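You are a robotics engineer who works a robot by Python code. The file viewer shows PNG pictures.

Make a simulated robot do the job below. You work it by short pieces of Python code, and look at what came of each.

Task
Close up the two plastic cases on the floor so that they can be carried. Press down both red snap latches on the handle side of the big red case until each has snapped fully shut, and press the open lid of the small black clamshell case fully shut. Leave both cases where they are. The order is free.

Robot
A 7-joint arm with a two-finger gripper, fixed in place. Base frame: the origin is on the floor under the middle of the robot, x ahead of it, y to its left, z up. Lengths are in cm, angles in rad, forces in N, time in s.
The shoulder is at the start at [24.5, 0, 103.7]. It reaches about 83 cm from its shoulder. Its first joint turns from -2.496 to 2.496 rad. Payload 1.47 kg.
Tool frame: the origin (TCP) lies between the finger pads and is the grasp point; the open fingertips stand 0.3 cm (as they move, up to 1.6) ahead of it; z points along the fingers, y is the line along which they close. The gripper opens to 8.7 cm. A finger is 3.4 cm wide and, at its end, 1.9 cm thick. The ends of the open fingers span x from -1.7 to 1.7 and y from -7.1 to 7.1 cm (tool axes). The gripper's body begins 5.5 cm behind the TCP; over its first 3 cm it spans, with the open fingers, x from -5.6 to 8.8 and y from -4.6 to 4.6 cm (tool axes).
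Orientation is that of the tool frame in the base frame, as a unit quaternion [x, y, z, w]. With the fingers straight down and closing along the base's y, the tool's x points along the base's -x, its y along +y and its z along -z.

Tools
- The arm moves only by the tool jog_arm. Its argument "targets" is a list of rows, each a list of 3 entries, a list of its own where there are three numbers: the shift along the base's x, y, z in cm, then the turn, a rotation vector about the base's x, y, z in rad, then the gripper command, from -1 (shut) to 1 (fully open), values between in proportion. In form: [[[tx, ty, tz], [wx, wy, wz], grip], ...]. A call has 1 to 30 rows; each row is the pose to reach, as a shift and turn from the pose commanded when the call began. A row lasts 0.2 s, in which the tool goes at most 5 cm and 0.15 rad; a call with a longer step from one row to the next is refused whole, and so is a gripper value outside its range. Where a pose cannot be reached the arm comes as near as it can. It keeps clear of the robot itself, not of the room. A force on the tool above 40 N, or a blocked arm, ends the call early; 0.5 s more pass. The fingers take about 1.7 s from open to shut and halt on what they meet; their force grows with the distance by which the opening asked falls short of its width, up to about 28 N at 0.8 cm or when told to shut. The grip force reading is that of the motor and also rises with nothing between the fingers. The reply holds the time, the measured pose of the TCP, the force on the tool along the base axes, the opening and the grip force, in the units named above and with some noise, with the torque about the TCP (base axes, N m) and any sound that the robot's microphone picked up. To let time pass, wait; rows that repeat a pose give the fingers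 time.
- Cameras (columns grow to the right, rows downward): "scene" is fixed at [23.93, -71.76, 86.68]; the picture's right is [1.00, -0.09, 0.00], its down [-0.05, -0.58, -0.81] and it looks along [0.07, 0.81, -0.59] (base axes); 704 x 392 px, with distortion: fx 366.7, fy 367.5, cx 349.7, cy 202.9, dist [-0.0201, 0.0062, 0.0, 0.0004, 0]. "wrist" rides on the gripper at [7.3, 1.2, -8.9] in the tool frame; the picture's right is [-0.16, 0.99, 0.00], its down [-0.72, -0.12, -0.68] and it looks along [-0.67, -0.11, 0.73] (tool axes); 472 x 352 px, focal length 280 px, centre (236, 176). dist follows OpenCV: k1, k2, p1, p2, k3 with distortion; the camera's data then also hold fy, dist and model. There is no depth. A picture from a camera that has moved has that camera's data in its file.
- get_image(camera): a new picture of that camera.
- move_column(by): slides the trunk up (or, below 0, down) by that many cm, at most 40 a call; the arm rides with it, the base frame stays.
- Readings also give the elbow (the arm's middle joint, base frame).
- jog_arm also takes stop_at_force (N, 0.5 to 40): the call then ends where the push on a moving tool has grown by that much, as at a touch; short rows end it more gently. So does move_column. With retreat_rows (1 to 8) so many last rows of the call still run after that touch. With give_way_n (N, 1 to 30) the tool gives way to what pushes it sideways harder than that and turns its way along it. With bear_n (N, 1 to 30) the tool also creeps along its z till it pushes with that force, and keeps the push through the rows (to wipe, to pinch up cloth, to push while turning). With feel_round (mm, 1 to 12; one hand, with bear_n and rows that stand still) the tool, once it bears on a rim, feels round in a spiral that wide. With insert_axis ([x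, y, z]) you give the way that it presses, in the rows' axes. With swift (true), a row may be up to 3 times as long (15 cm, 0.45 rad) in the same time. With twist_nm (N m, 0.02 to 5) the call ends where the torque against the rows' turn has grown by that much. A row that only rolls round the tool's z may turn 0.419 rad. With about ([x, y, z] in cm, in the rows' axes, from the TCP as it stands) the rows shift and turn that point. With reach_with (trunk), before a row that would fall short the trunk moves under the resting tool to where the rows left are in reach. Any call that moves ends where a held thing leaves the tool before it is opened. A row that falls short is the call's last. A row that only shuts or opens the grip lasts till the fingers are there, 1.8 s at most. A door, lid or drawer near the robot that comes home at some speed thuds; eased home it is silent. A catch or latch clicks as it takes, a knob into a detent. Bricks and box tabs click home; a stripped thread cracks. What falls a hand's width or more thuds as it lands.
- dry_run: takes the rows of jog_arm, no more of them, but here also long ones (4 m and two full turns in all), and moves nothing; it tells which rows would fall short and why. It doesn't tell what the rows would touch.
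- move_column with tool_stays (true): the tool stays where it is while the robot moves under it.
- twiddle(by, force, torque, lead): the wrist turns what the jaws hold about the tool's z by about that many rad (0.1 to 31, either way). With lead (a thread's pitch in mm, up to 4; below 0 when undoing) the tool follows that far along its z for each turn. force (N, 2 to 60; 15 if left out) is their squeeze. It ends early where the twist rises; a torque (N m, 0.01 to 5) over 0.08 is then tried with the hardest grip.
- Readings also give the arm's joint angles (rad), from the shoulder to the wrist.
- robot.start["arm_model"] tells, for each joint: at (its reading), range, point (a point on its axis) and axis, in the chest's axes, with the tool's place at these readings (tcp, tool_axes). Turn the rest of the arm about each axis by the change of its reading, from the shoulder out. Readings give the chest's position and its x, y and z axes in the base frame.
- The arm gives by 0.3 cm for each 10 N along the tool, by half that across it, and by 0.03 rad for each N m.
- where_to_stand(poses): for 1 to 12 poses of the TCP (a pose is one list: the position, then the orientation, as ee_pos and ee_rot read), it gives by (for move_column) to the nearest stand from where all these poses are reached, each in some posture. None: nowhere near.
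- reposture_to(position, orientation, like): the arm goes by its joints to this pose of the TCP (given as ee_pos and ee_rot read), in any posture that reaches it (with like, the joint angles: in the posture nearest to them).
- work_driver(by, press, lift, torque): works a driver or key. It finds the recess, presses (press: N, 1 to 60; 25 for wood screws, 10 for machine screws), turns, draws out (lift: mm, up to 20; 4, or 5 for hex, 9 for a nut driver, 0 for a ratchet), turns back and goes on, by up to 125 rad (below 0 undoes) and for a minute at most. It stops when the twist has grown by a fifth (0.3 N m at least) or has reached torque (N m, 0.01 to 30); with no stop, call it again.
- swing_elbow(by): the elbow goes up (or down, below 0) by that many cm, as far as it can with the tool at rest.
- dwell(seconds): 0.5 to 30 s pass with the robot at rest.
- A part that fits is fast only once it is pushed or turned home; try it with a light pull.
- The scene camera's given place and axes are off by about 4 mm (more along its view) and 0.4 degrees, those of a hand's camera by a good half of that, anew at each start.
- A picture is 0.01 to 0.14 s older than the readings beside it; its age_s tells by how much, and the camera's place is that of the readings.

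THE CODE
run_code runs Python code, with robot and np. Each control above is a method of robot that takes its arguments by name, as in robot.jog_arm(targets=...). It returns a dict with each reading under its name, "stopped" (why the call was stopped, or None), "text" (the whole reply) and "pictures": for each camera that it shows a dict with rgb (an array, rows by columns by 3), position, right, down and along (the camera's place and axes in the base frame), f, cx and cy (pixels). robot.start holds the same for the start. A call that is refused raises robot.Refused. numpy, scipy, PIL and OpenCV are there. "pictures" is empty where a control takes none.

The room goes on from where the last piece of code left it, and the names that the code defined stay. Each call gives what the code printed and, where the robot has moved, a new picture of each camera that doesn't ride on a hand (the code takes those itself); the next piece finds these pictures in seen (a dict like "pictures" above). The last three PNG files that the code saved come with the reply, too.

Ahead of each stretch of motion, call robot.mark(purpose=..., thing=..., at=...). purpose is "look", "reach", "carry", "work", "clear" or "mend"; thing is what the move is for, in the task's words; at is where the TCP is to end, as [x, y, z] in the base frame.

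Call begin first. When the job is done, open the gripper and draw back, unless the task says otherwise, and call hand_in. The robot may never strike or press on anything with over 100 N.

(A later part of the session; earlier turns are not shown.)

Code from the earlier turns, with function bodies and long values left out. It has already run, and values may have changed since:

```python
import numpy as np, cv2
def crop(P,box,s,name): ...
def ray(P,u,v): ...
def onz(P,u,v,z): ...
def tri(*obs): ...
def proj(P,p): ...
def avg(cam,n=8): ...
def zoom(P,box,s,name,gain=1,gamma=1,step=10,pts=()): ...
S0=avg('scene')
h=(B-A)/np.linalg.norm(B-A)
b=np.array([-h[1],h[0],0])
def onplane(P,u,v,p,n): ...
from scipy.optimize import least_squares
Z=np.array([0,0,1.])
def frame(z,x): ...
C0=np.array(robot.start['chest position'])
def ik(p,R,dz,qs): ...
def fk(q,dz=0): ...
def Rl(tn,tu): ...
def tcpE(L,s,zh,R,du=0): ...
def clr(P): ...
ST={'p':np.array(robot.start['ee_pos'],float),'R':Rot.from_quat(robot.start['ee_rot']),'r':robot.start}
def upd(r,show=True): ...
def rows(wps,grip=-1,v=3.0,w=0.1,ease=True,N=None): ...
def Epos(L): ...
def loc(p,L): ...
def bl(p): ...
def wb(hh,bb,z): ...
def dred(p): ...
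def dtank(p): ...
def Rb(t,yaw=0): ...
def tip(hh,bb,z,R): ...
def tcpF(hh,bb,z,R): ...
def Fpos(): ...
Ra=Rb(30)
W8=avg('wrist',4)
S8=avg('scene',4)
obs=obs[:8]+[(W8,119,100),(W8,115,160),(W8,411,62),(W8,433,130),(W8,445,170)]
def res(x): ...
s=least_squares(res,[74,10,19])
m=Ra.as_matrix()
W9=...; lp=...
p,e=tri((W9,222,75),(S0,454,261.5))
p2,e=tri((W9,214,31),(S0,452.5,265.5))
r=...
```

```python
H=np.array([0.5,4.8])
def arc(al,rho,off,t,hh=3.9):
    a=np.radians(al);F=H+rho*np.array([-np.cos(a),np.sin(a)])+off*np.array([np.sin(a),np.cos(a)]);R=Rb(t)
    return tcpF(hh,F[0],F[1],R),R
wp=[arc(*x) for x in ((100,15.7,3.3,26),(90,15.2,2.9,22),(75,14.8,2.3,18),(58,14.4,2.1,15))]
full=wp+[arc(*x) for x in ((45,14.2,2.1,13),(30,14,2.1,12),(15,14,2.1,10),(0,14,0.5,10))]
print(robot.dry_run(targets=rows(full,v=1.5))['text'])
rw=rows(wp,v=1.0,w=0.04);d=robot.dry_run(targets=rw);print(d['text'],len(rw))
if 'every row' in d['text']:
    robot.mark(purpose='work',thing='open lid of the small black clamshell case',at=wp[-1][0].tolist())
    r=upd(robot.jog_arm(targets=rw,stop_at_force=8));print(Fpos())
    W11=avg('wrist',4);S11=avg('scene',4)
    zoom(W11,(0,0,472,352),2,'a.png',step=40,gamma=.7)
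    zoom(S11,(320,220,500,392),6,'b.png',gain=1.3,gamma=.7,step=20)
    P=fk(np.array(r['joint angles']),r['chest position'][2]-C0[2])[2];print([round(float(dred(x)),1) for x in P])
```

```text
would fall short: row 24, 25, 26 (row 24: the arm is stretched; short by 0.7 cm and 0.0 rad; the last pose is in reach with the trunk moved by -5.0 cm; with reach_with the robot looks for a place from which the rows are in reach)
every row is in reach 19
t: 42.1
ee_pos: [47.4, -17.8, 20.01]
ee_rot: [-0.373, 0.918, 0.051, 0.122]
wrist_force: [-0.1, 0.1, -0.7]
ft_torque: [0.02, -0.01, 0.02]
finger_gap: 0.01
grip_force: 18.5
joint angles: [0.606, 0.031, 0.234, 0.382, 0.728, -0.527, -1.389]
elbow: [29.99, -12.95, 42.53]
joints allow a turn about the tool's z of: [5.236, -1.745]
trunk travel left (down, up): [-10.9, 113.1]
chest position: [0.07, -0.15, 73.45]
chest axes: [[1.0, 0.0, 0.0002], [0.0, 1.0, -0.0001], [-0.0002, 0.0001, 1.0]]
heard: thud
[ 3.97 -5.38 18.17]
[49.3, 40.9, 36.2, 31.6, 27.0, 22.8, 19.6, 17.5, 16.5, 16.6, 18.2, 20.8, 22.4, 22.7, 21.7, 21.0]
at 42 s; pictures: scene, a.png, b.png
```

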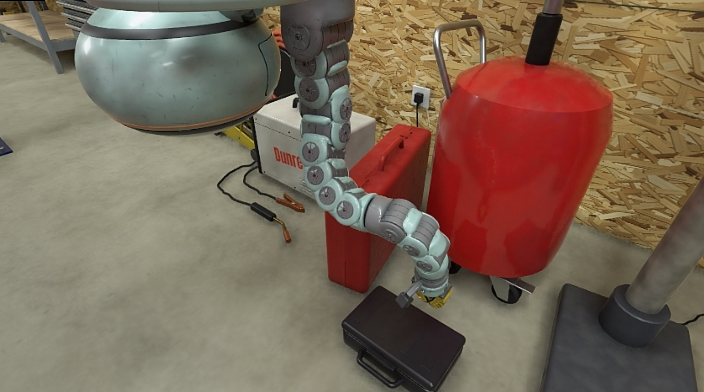

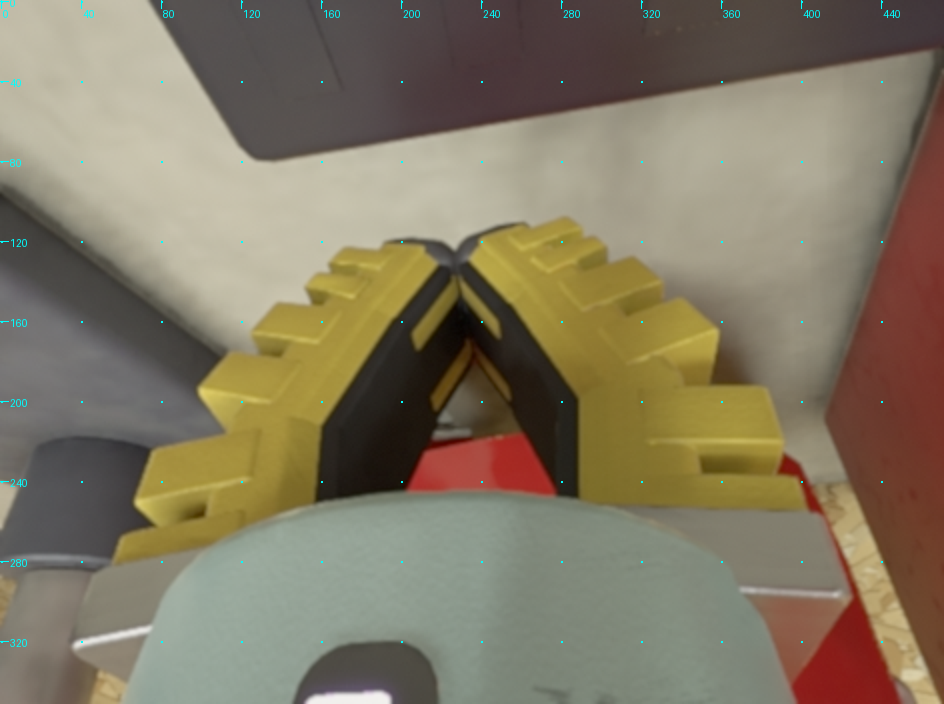

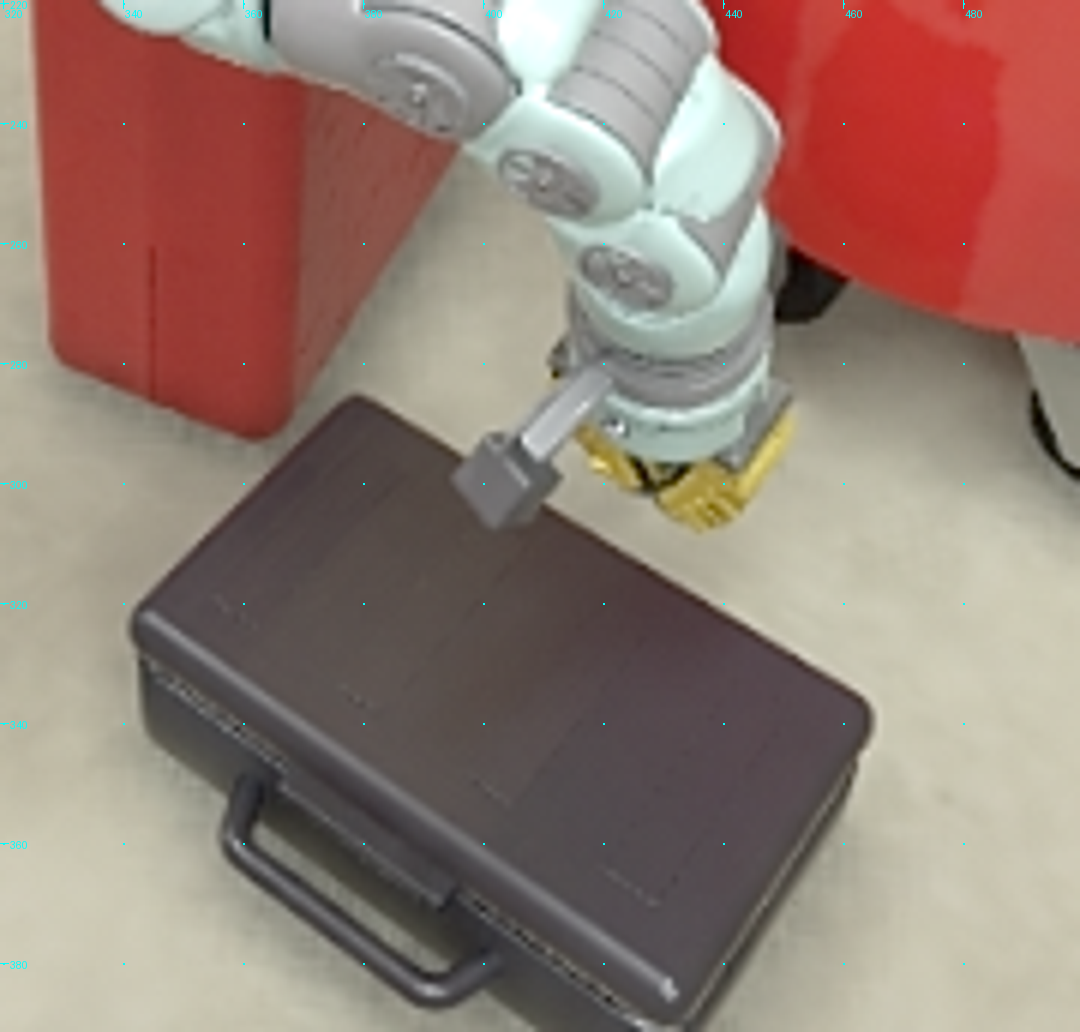

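```python
Rp=Rb(8);p=tcpF(0,-14.2,15.0,Rp)
robot.mark(purpose='reach',thing='lid of the small black clamshell case',at=(p-Z*6).tolist())
r=upd(robot.jog_arm(targets=rows([(p,Rp)],v=2.0)),False);print(Fpos(),r['stopped'])
P=fk(np.array(r['joint angles']),r['chest position'][2]-C0[2]-6)[2];c=min(map(dred,P));print('clear',c)
if c>9:
    r=upd(robot.move_column(by=-6),False);print(Fpos(),r['wrist_force'])
    S12=avg('scene',4)
    rw=rows([(tcpF(0,-14.2,4.9,Rp),Rp)],v=0.2,ease=False);d=robot.dry_run(targets=rw);print(d['text'],len(rw))
    if 'every row' in d['text']:
        robot.mark(purpose='work',thing='lid of the small black clamshell case',at=tcpF(0,-14.2,6.6,Rp).tolist())
        r=upd(robot.jog_arm(targets=rw,stop_at_force=25));print(Fpos())
    W13=avg('wrist',4);S13=avg('scene',4)
    zoom(W13,(0,0,472,352),2,'a.png',step=40,gamma=.7)
    zoom(S13,(330,275,480,392),7,'b.png',gain=1.3,gamma=.7,step=20)
```

```text
[ -0.09 -14.22  14.82] None
clear 14.779872681522347
[  0.01 -14.11   8.91] [-0.6, 0.0, -0.4]
every row is in reach 21
t: 47.7
ee_pos: [38.51, -21.14, 9.82]
ee_rot: [-0.377, 0.924, 0.023, 0.064]
wrist_force: [0.5, -0.7, 4.0]
ft_torque: [0.0, 0.02, 0.0]
finger_gap: 0.01
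grip_force: 21.9
joint angles: [0.651, -0.009, 0.305, 0.351, 0.759, -0.466, -1.546]
elbow: [24.94, -12.69, 36.66]
joints allow a turn about the tool's z of: [5.411, -1.571]
trunk travel left (down, up): [-4.9, 119.1]
chest position: [0.02, -0.1, 67.35]
chest axes: [[1.0, 0.0, 0.0003], [0.0, 1.0, -0.0003], [-0.0003, 0.0003, 1.0]]
stopped in row 10: the force on the tool changed by as much as was asked; the commanded pose now lies on the row's line, as far along as the tool got
[  0.17 -14.3    8.13]
at 48 s; pictures: scene, a.png, b.png
```

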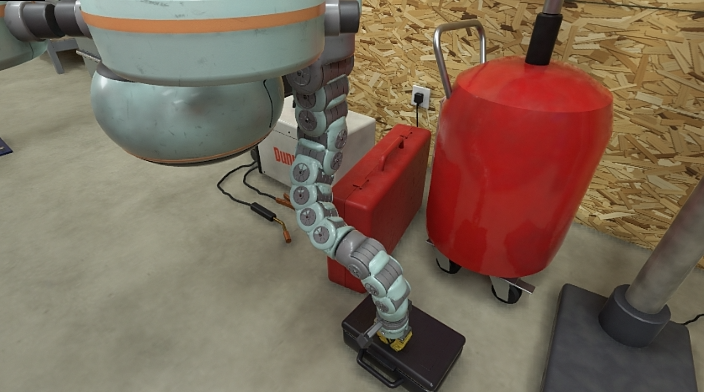

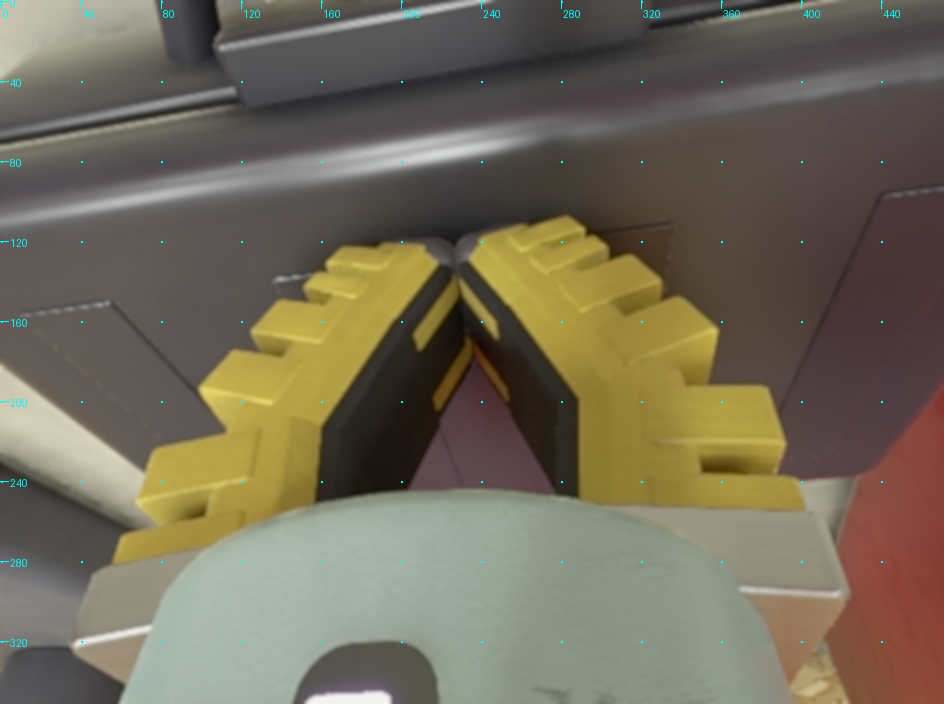

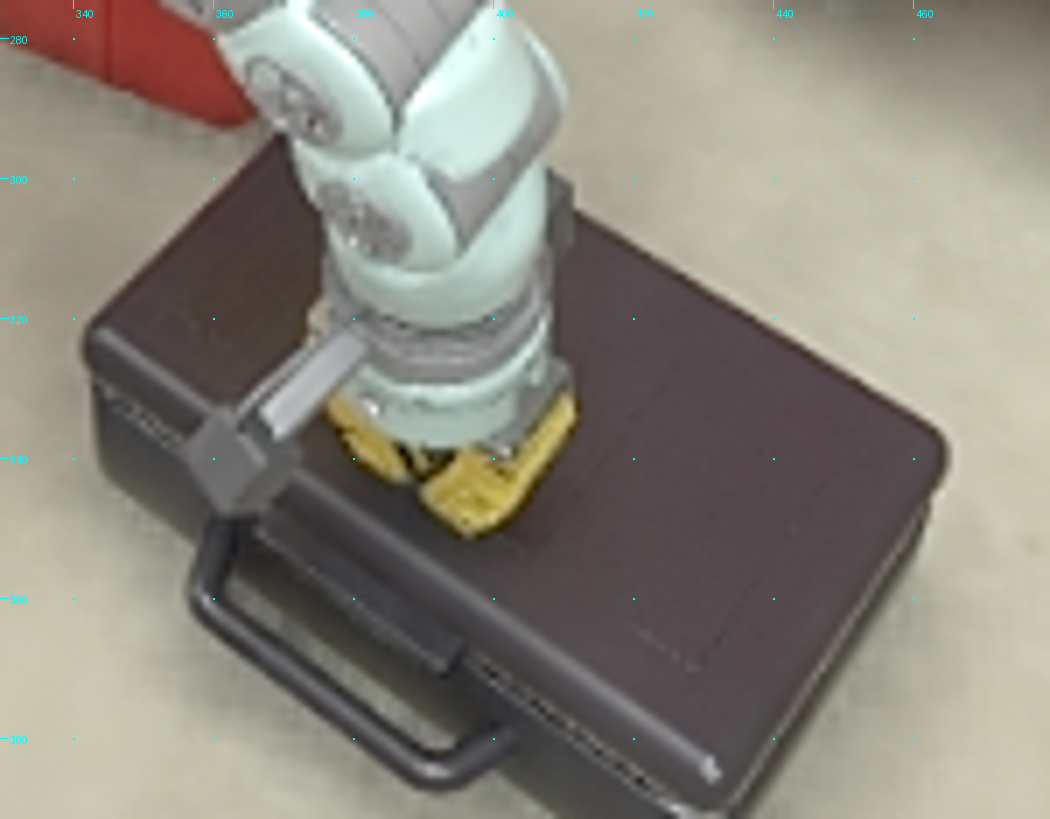

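```python
S13=avg('scene',10)
zoom(S13,(415,325,475,392),14,'a.png',gain=1.5,gamma=.7,step=10)
zoom(S11,(415,325,475,392),14,'b.png',gain=1.5,gamma=.7,step=10)
zoom(W13,(0,0,160,120),7,'c.png',gain=1.3,gamma=.7,step=10)
p,e=tri((W13,108,22),(S13,393,370));print('tab corner',bl(p),e)
p,e=tri((W13,55,150),(S13,419.5,364));print('rib corner',bl(p),e)
p,e=tri((W13,10,157),(S13,429,370));print('rib corner2',bl(p),e)
for z in (6.5,7,7.5,8):
    print(z,'back edge',bl(onz(W11,300,52,z)),bl(onz(S13,440,319,z)),bl(onz(W13,410,238,z)))
for z in (4.5,5,5.5,6):
    print(z,'front rim',bl(onz(W13,60,56,z)),bl(onz(S0,410,378,z)))
```

```text
tab corner [  4.19 -17.77   6.22] [0.09, 0.09]
rib corner [  8.52 -13.61   8.18] [0.02, 0.02]
rib corner2 [ 10.92 -13.51   8.19] [0.06, 0.06]
6.5 back edge [-1.1   0.74  6.5 ] [5.56 1.53 6.5 ] [-12.94   2.91   6.5 ]
7 back edge [-1.01  0.38  7.  ] [5.69 1.16 7.  ] [-12.41   1.8    7.  ]
7.5 back edge [-0.91  0.02  7.5 ] [5.82 0.78 7.5 ] [-11.88   0.7    7.5 ]
8 back edge [-0.81 -0.34  8.  ] [5.95 0.4  8.  ] [-11.35  -0.41   8.  ]
4.5 front rim [  7.98 -16.24   4.5 ] [  7.84 -15.85   4.5 ]
5 front rim [  7.63 -16.44   5.  ] [  7.96 -16.11   5.  ]
5.5 front rim [  7.28 -16.65   5.5 ] [  8.07 -16.37   5.5 ]
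6 front rim [  6.93 -16.85   6.  ] [  8.18 -16.63   6.  ]
at 48 s; pictures: a.png, b.png, c.png
```

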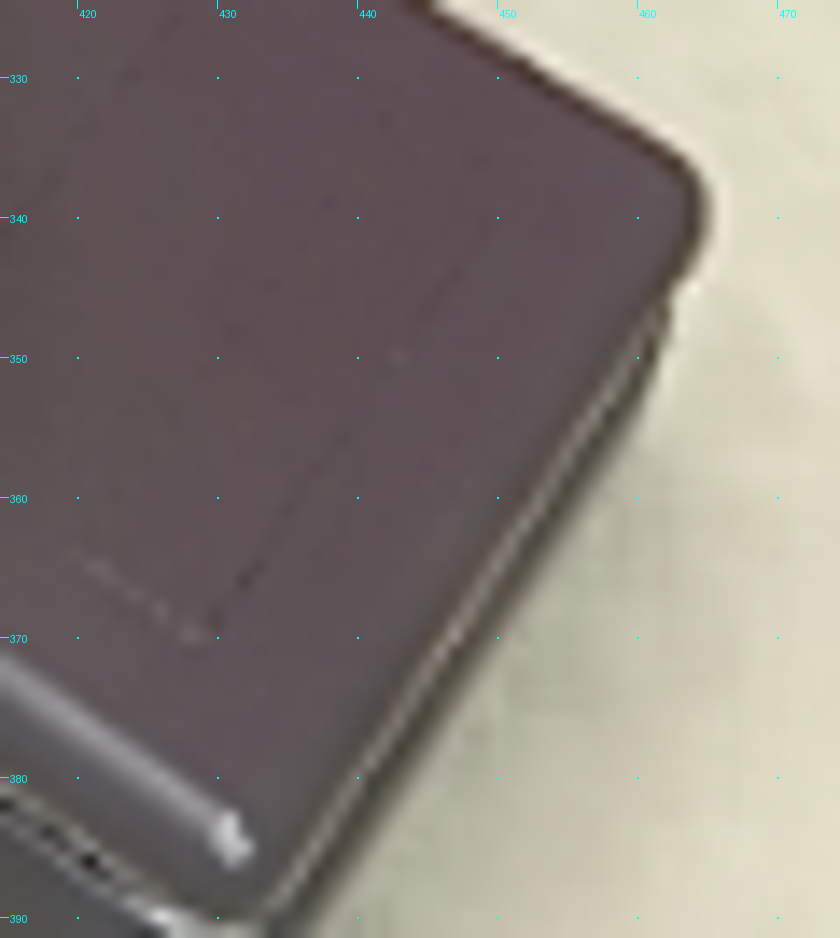

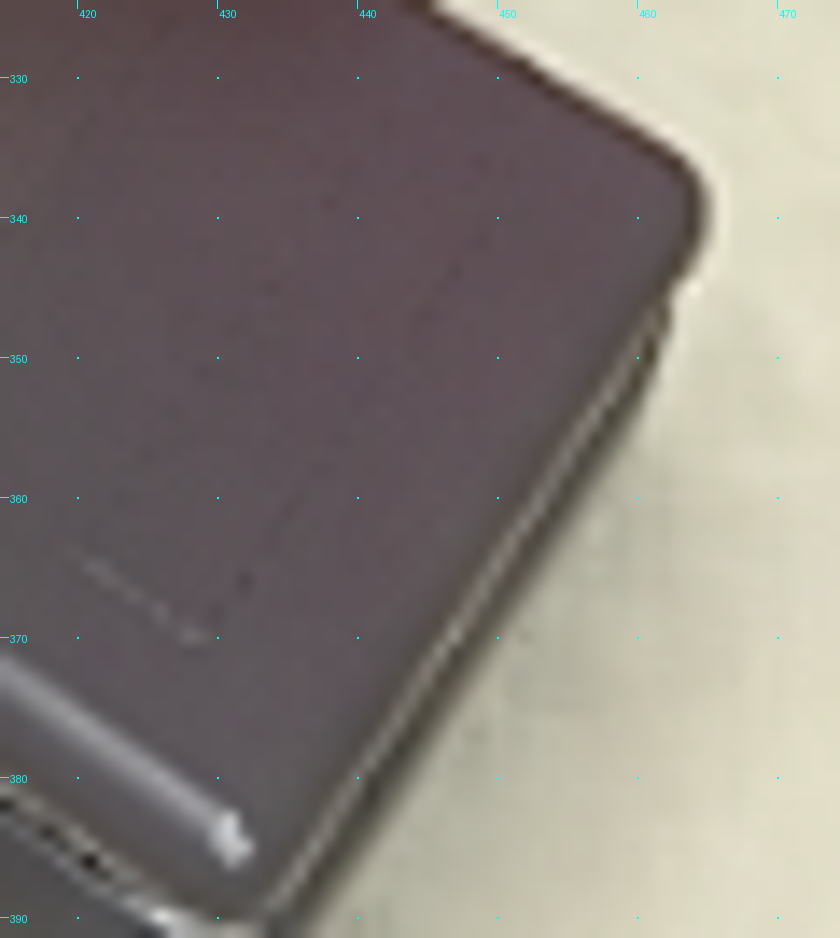

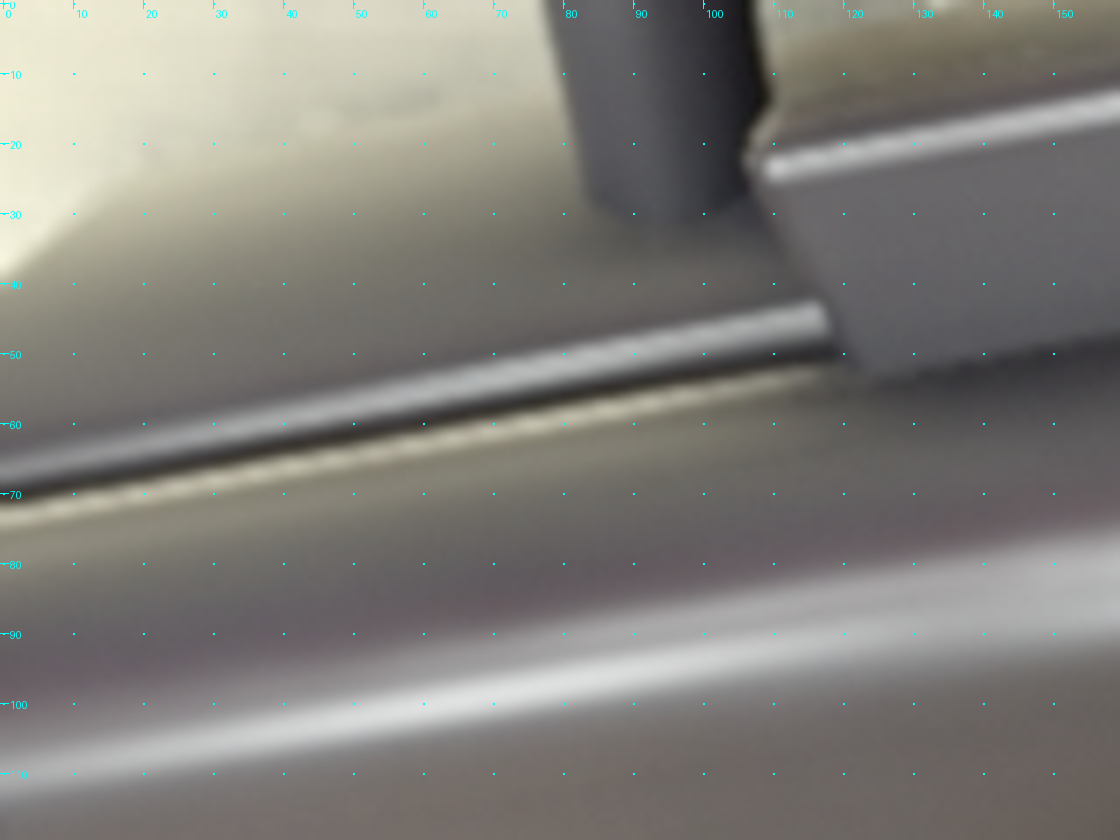

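```python
W13=avg('wrist',12)
from scipy.ndimage import map_coordinates,gaussian_filter
def fitline(P,a,c,w=5,mode='edge',N=25):
    g=gaussian_filter(np.asarray(P['rgb'],float).mean(2),.7);a=np.array(a,float);c=np.array(c,float)
    t=(c-a)/np.linalg.norm(c-a);nn=np.array([-t[1],t[0]]);s=np.linspace(-w,w,20*w+1);out=[]
    for k in np.linspace(0,1,N):
        p=a+(c-a)*k;pr=np.mean([map_coordinates(g,[p[1]+s*nn[1]+j*t[1],p[0]+s*nn[0]+j*t[0]],order=3,mode='nearest') for j in (-1,0,1)],0)
        i=np.argmax(abs(np.gradient(pr))) if mode=='edge' else (np.argmin(pr) if mode=='dark' else np.argmax(pr))
        out.append(p+s[i]*nn)
    out=np.array(out);D=np.array([ray(P,*x)[1] for x in out]);nv=np.linalg.svd(D)[2][-1];e=D@nv*P['f']
    k=abs(e)<max(.3,2*np.std(e));nv=np.linalg.svd(D[k])[2][-1]
    return nv,np.std(D[k]@nv)*P['f'],out
Ls={}
for nm,a,c,md in (('l1',(60,156),(106,208),'dark'),('r1',(437,103),(396,195),'dark'),('sil',(4,183),(66,231),'edge')):
    nv,e,o=fitline(W13,a,c,4,md);Ls[nm]=nv;print(nm,e,o[0],o[-1])
for k1,k2 in (('l1','r1'),('sil','r1')):
    d=np.cross(Ls[k1],Ls[k2]);d/=np.linalg.norm(d);d*=-np.sign(d@b);print(k1,k2,'slope deg',np.degrees(np.arcsin(d[2])),'yaw',np.degrees(np.arcsin(d@h)))
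zoom(W13,(0,130,150,260),7,'a.png',gain=1.5,gamma=.8,step=10)
zoom(W13,(352,0,472,260),4,'b.png',gain=1.5,gamma=.8,step=10)
zoom(S13,(335,310,380,360),18,'c.png',gain=1.5,gamma=.7,step=10)
```

```text
l1 0.37989178199108753 [ 59.85 156.13] [105.55 208.4 ]
r1 0.06321877562590975 [437.37 103.16] [394.81 194.47]
sil 0.029745759145753083 [  2.96 184.34] [ 65.57 231.55]
l1 r1 slope deg -1.031809857498866 yaw -0.04812100380748203
sil r1 slope deg -0.16509092351335575 yaw 0.6062373481222026
at 48 s; pictures: a.png, b.png, c.png
```

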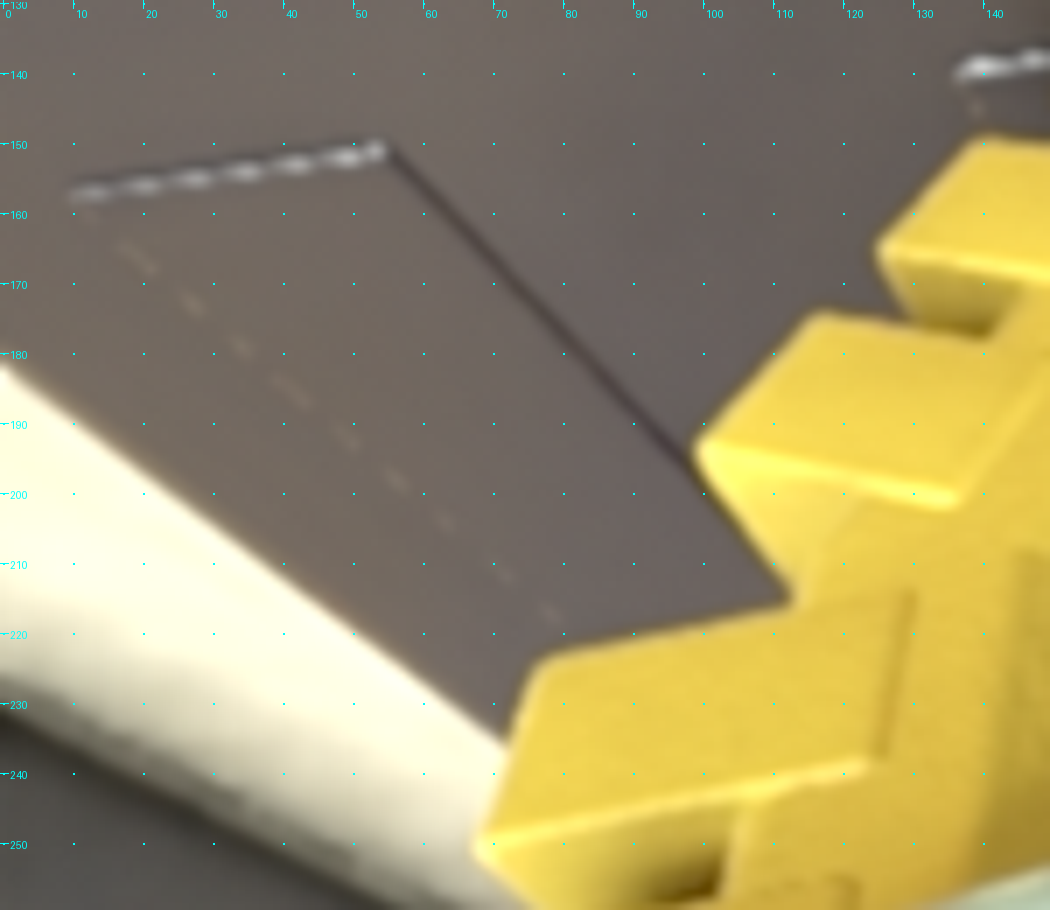

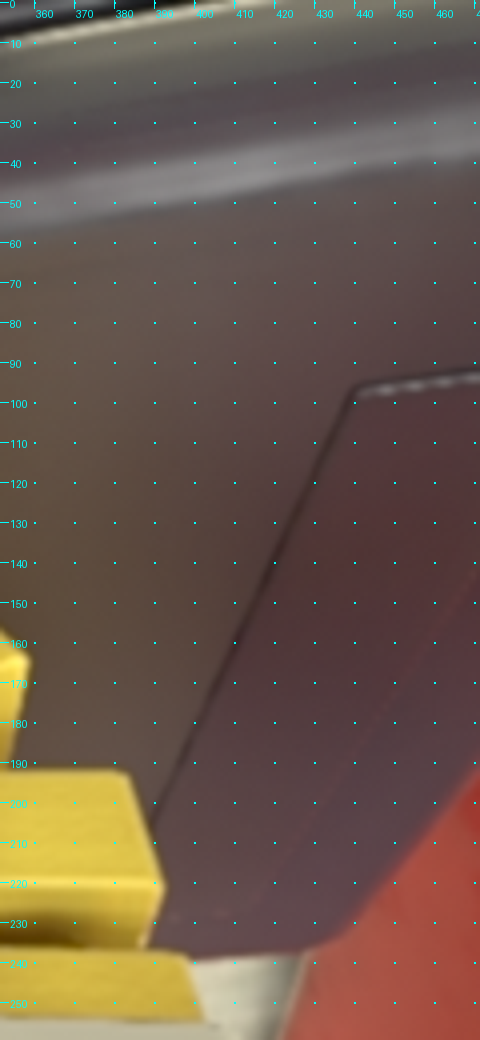

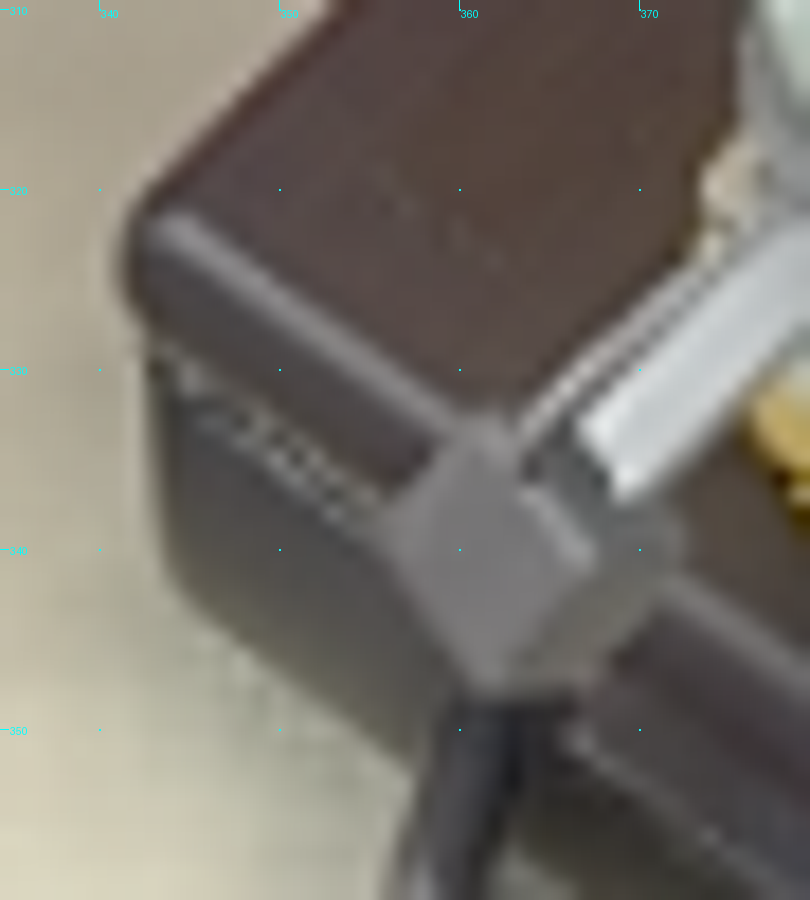

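```python
def slope(n1,n2):
    d=np.cross(n1,n2);d/=np.linalg.norm(d);d*=-np.sign(d@b);return np.degrees(np.arcsin([d[2],d@h]))
Ls['l1'],e,o=fitline(W13,(59,155),(91,189),2,'dark');print(e,slope(Ls['l1'],Ls['r1']))
a1,e1,_=fitline(S13,(346,317.5),(367,296),3);a1b,e1b,_=fitline(S11,(346,317.5),(374,288.5),3)
b1,e2,_=fitline(S0,(346,321),(372,294.5),3)
a2,e3,o=fitline(S13,(436,386),(458,353.5),2,'light');print(o[0],o[-1])
b2,e4,o=fitline(S0,(438,389),(459,356.5),2);print(o[0],o[-1])
print(e1,e1b,e2,e3,e4,'lid',slope(a1b,a2),'base',slope(b1,b2))
# with the base taken as level: lid slope from the left edges alone
d=np.cross(b1,Z);d/=np.linalg.norm(d);hn=np.cross(d,Z);print('left edge',slope(a1b,hn),slope(a1,hn),slope(b1,hn))
```

```text
0.04205078162755137 [-0.24  0.55]
[436.17 386.11] [459.66 354.62]
[438.08 389.05] [458.75 356.34]
0.035925435379737074 0.03286433164438341 0.05265490281995298 0.47515996444824177 0.06298384278866559 lid [-13.07  -5.54] base [1.56 1.38]
left edge [-0.35  0.64] [-0.51  0.64] [-0.    0.64]
at 48 s; pictures: none, as the robot has not moved
```

```python
rw=rows([(ST['p']+Z*8,ST['R'])],v=1.0,grip=1)
rw[0][2]=-1;rw[1][2]=-1
d=robot.dry_run(targets=rw);print(d['text'])
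if 'every row' in d['text']:
    robot.mark(purpose='clear',thing='lid of the small black clamshell case',at=(ST['p']+Z*23).tolist())
    r=upd(robot.jog_arm(targets=rw))
    r=upd(robot.move_column(by=15))
S14=avg('scene',8);W14=avg('wrist',4)
a3,e,_=fitline(S14,(346,317.5),(362,301),3);a3b,e,_=fitline(S13,(346,317.5),(362,301),3);print(e,slope(a3,hn),slope(a3b,hn))
zoom(S14,(320,250,490,392),6,'a.png',gain=1.3,gamma=.7,step=20)
zoom(S14,(320,110,440,215),9,'b.png',gain=1.2,step=20)
zoom(W14,(0,0,472,352),2,'c.png',step=40)
```

```text
every row is in reach
t: 49.9
ee_pos: [38.41, -20.97, 17.6]
ee_rot: [-0.378, 0.923, 0.026, 0.067]
wrist_force: [0.4, -0.8, 0.7]
ft_torque: [0.01, -0.02, -0.06]
finger_gap: 8.69
grip_force: 0.0
joint angles: [0.89, -0.016, 0.358, 0.48, 0.878, -0.586, -1.407]
elbow: [22.82, -13.48, 39.39]
joints allow a turn about the tool's z of: [5.585, -1.745]
trunk travel left (down, up): [-4.9, 119.1]
chest position: [-0.01, -0.07, 67.37]
chest axes: [[1.0, 0.0, 0.0001], [0.0, 1.0, -0.0001], [-0.0001, 0.0001, 1.0]]
t: 52.3
ee_pos: [38.35, -20.9, 32.59]
ee_rot: [-0.378, 0.923, 0.027, 0.066]
wrist_force: [0.5, -0.3, -0.8]
ft_torque: [0.01, -0.01, -0.01]
finger_gap: 8.69
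grip_force: 0.0
joint angles: [0.894, -0.016, 0.356, 0.48, 0.876, -0.588, -1.41]
elbow: [23.23, -13.6, 54.08]
trunk travel left (down, up): [-19.9, 104.1]
chest position: [-0.09, 0.03, 82.24]
chest axes: [[1.0, 0.0, -0.0002], [0.0, 1.0, 0.0], [0.0002, 0.0, 1.0]]
0.030838372590479054 [-0.63  0.64] [-0.6   0.64]
at 52 s; pictures: scene, a.png, b.png, c.png
```

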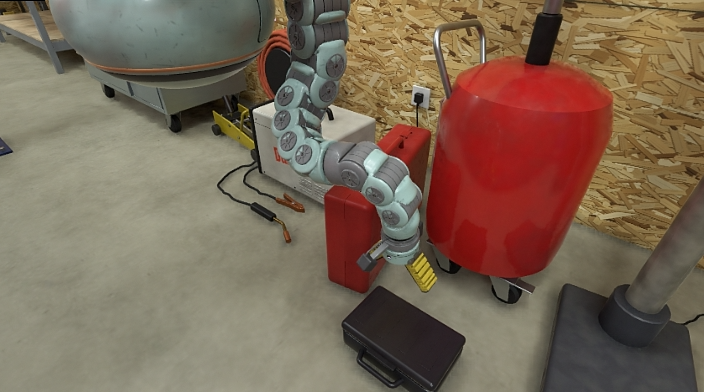

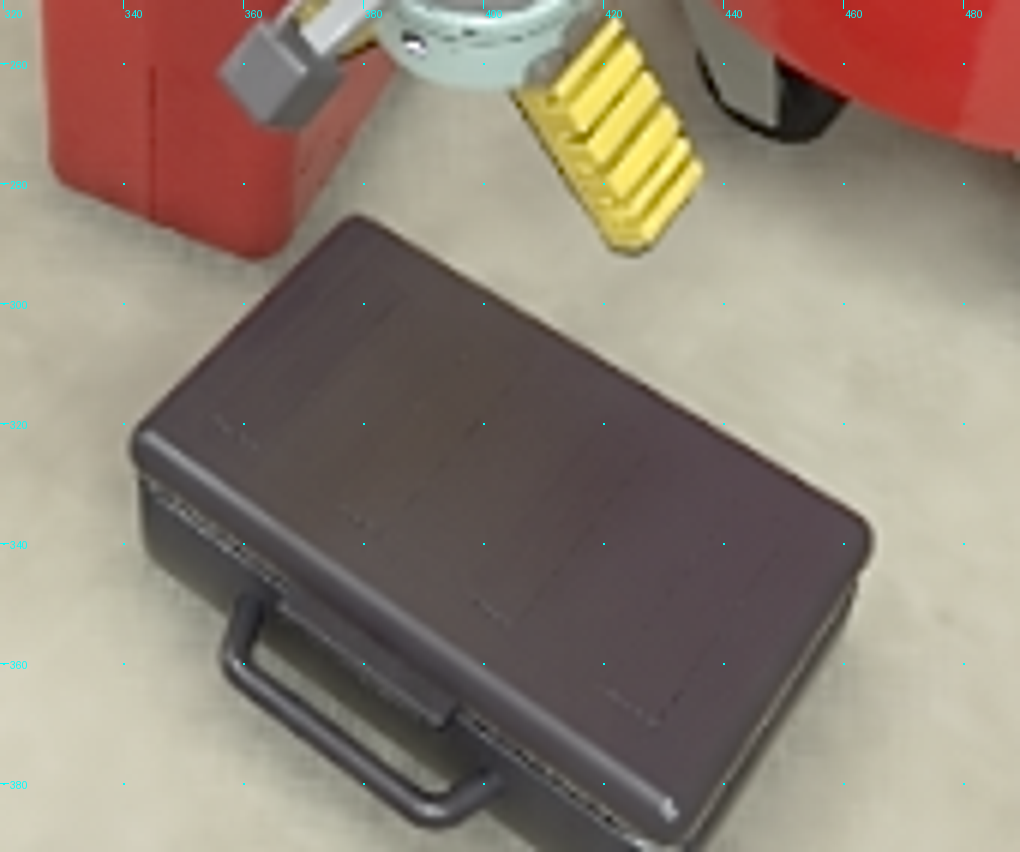

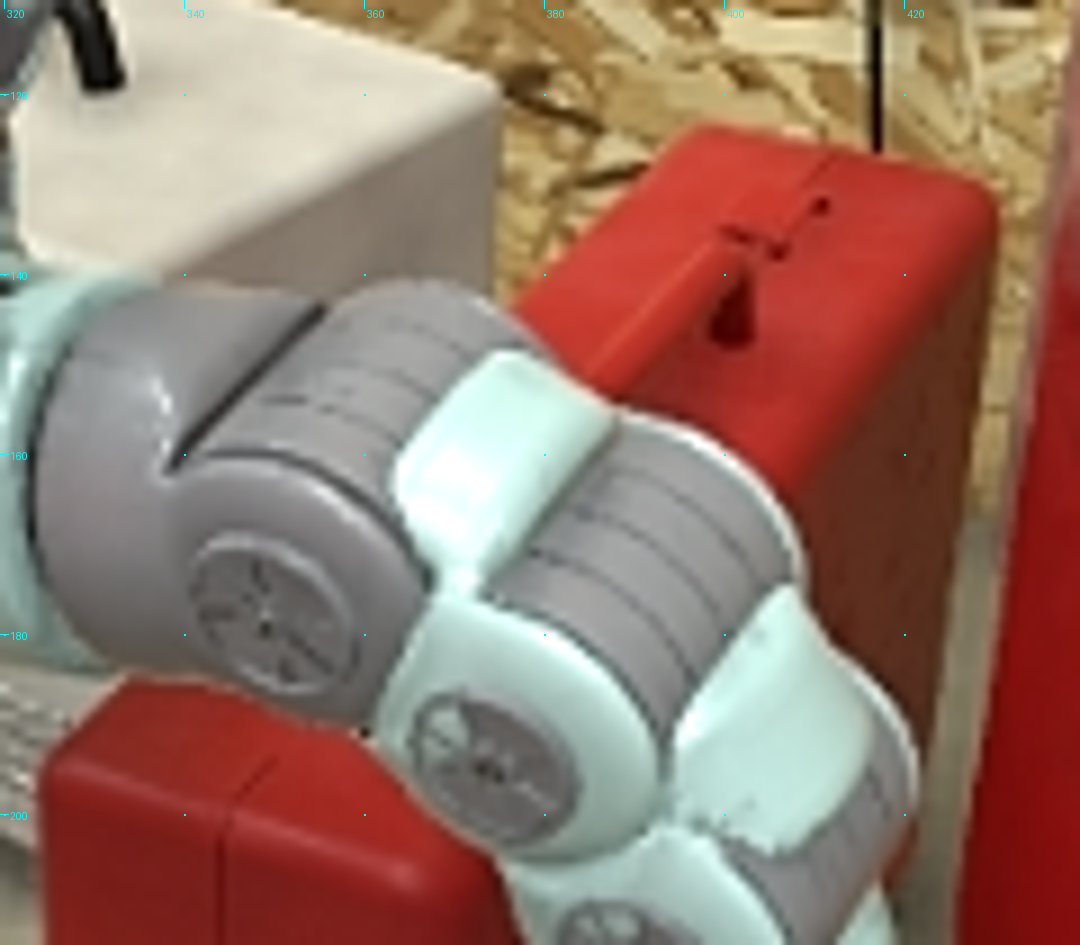

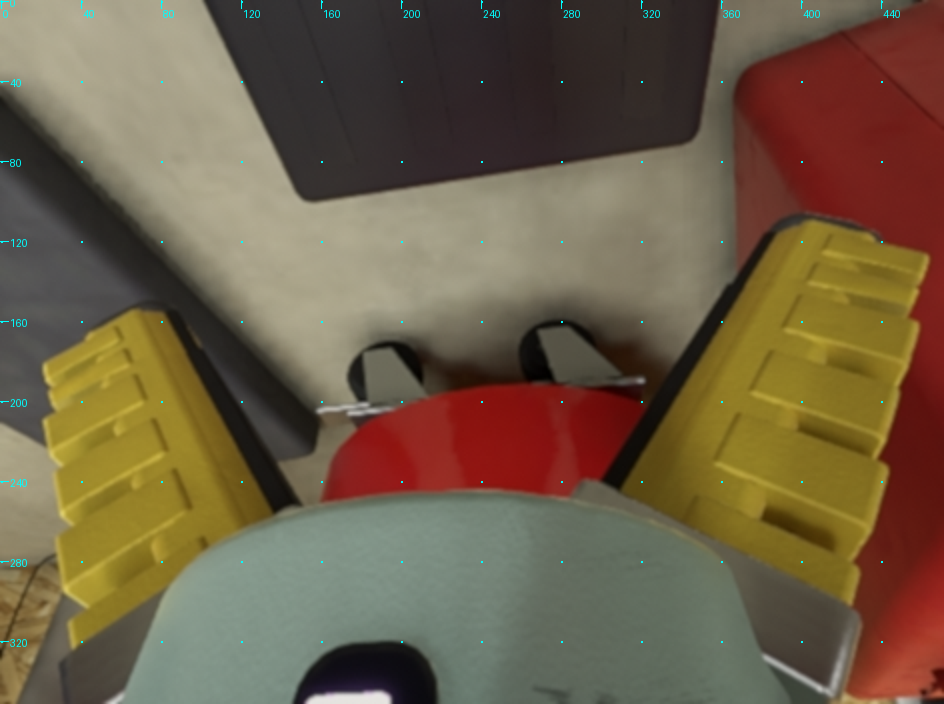

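Request:
hand_in()

```text
Handed in.
```

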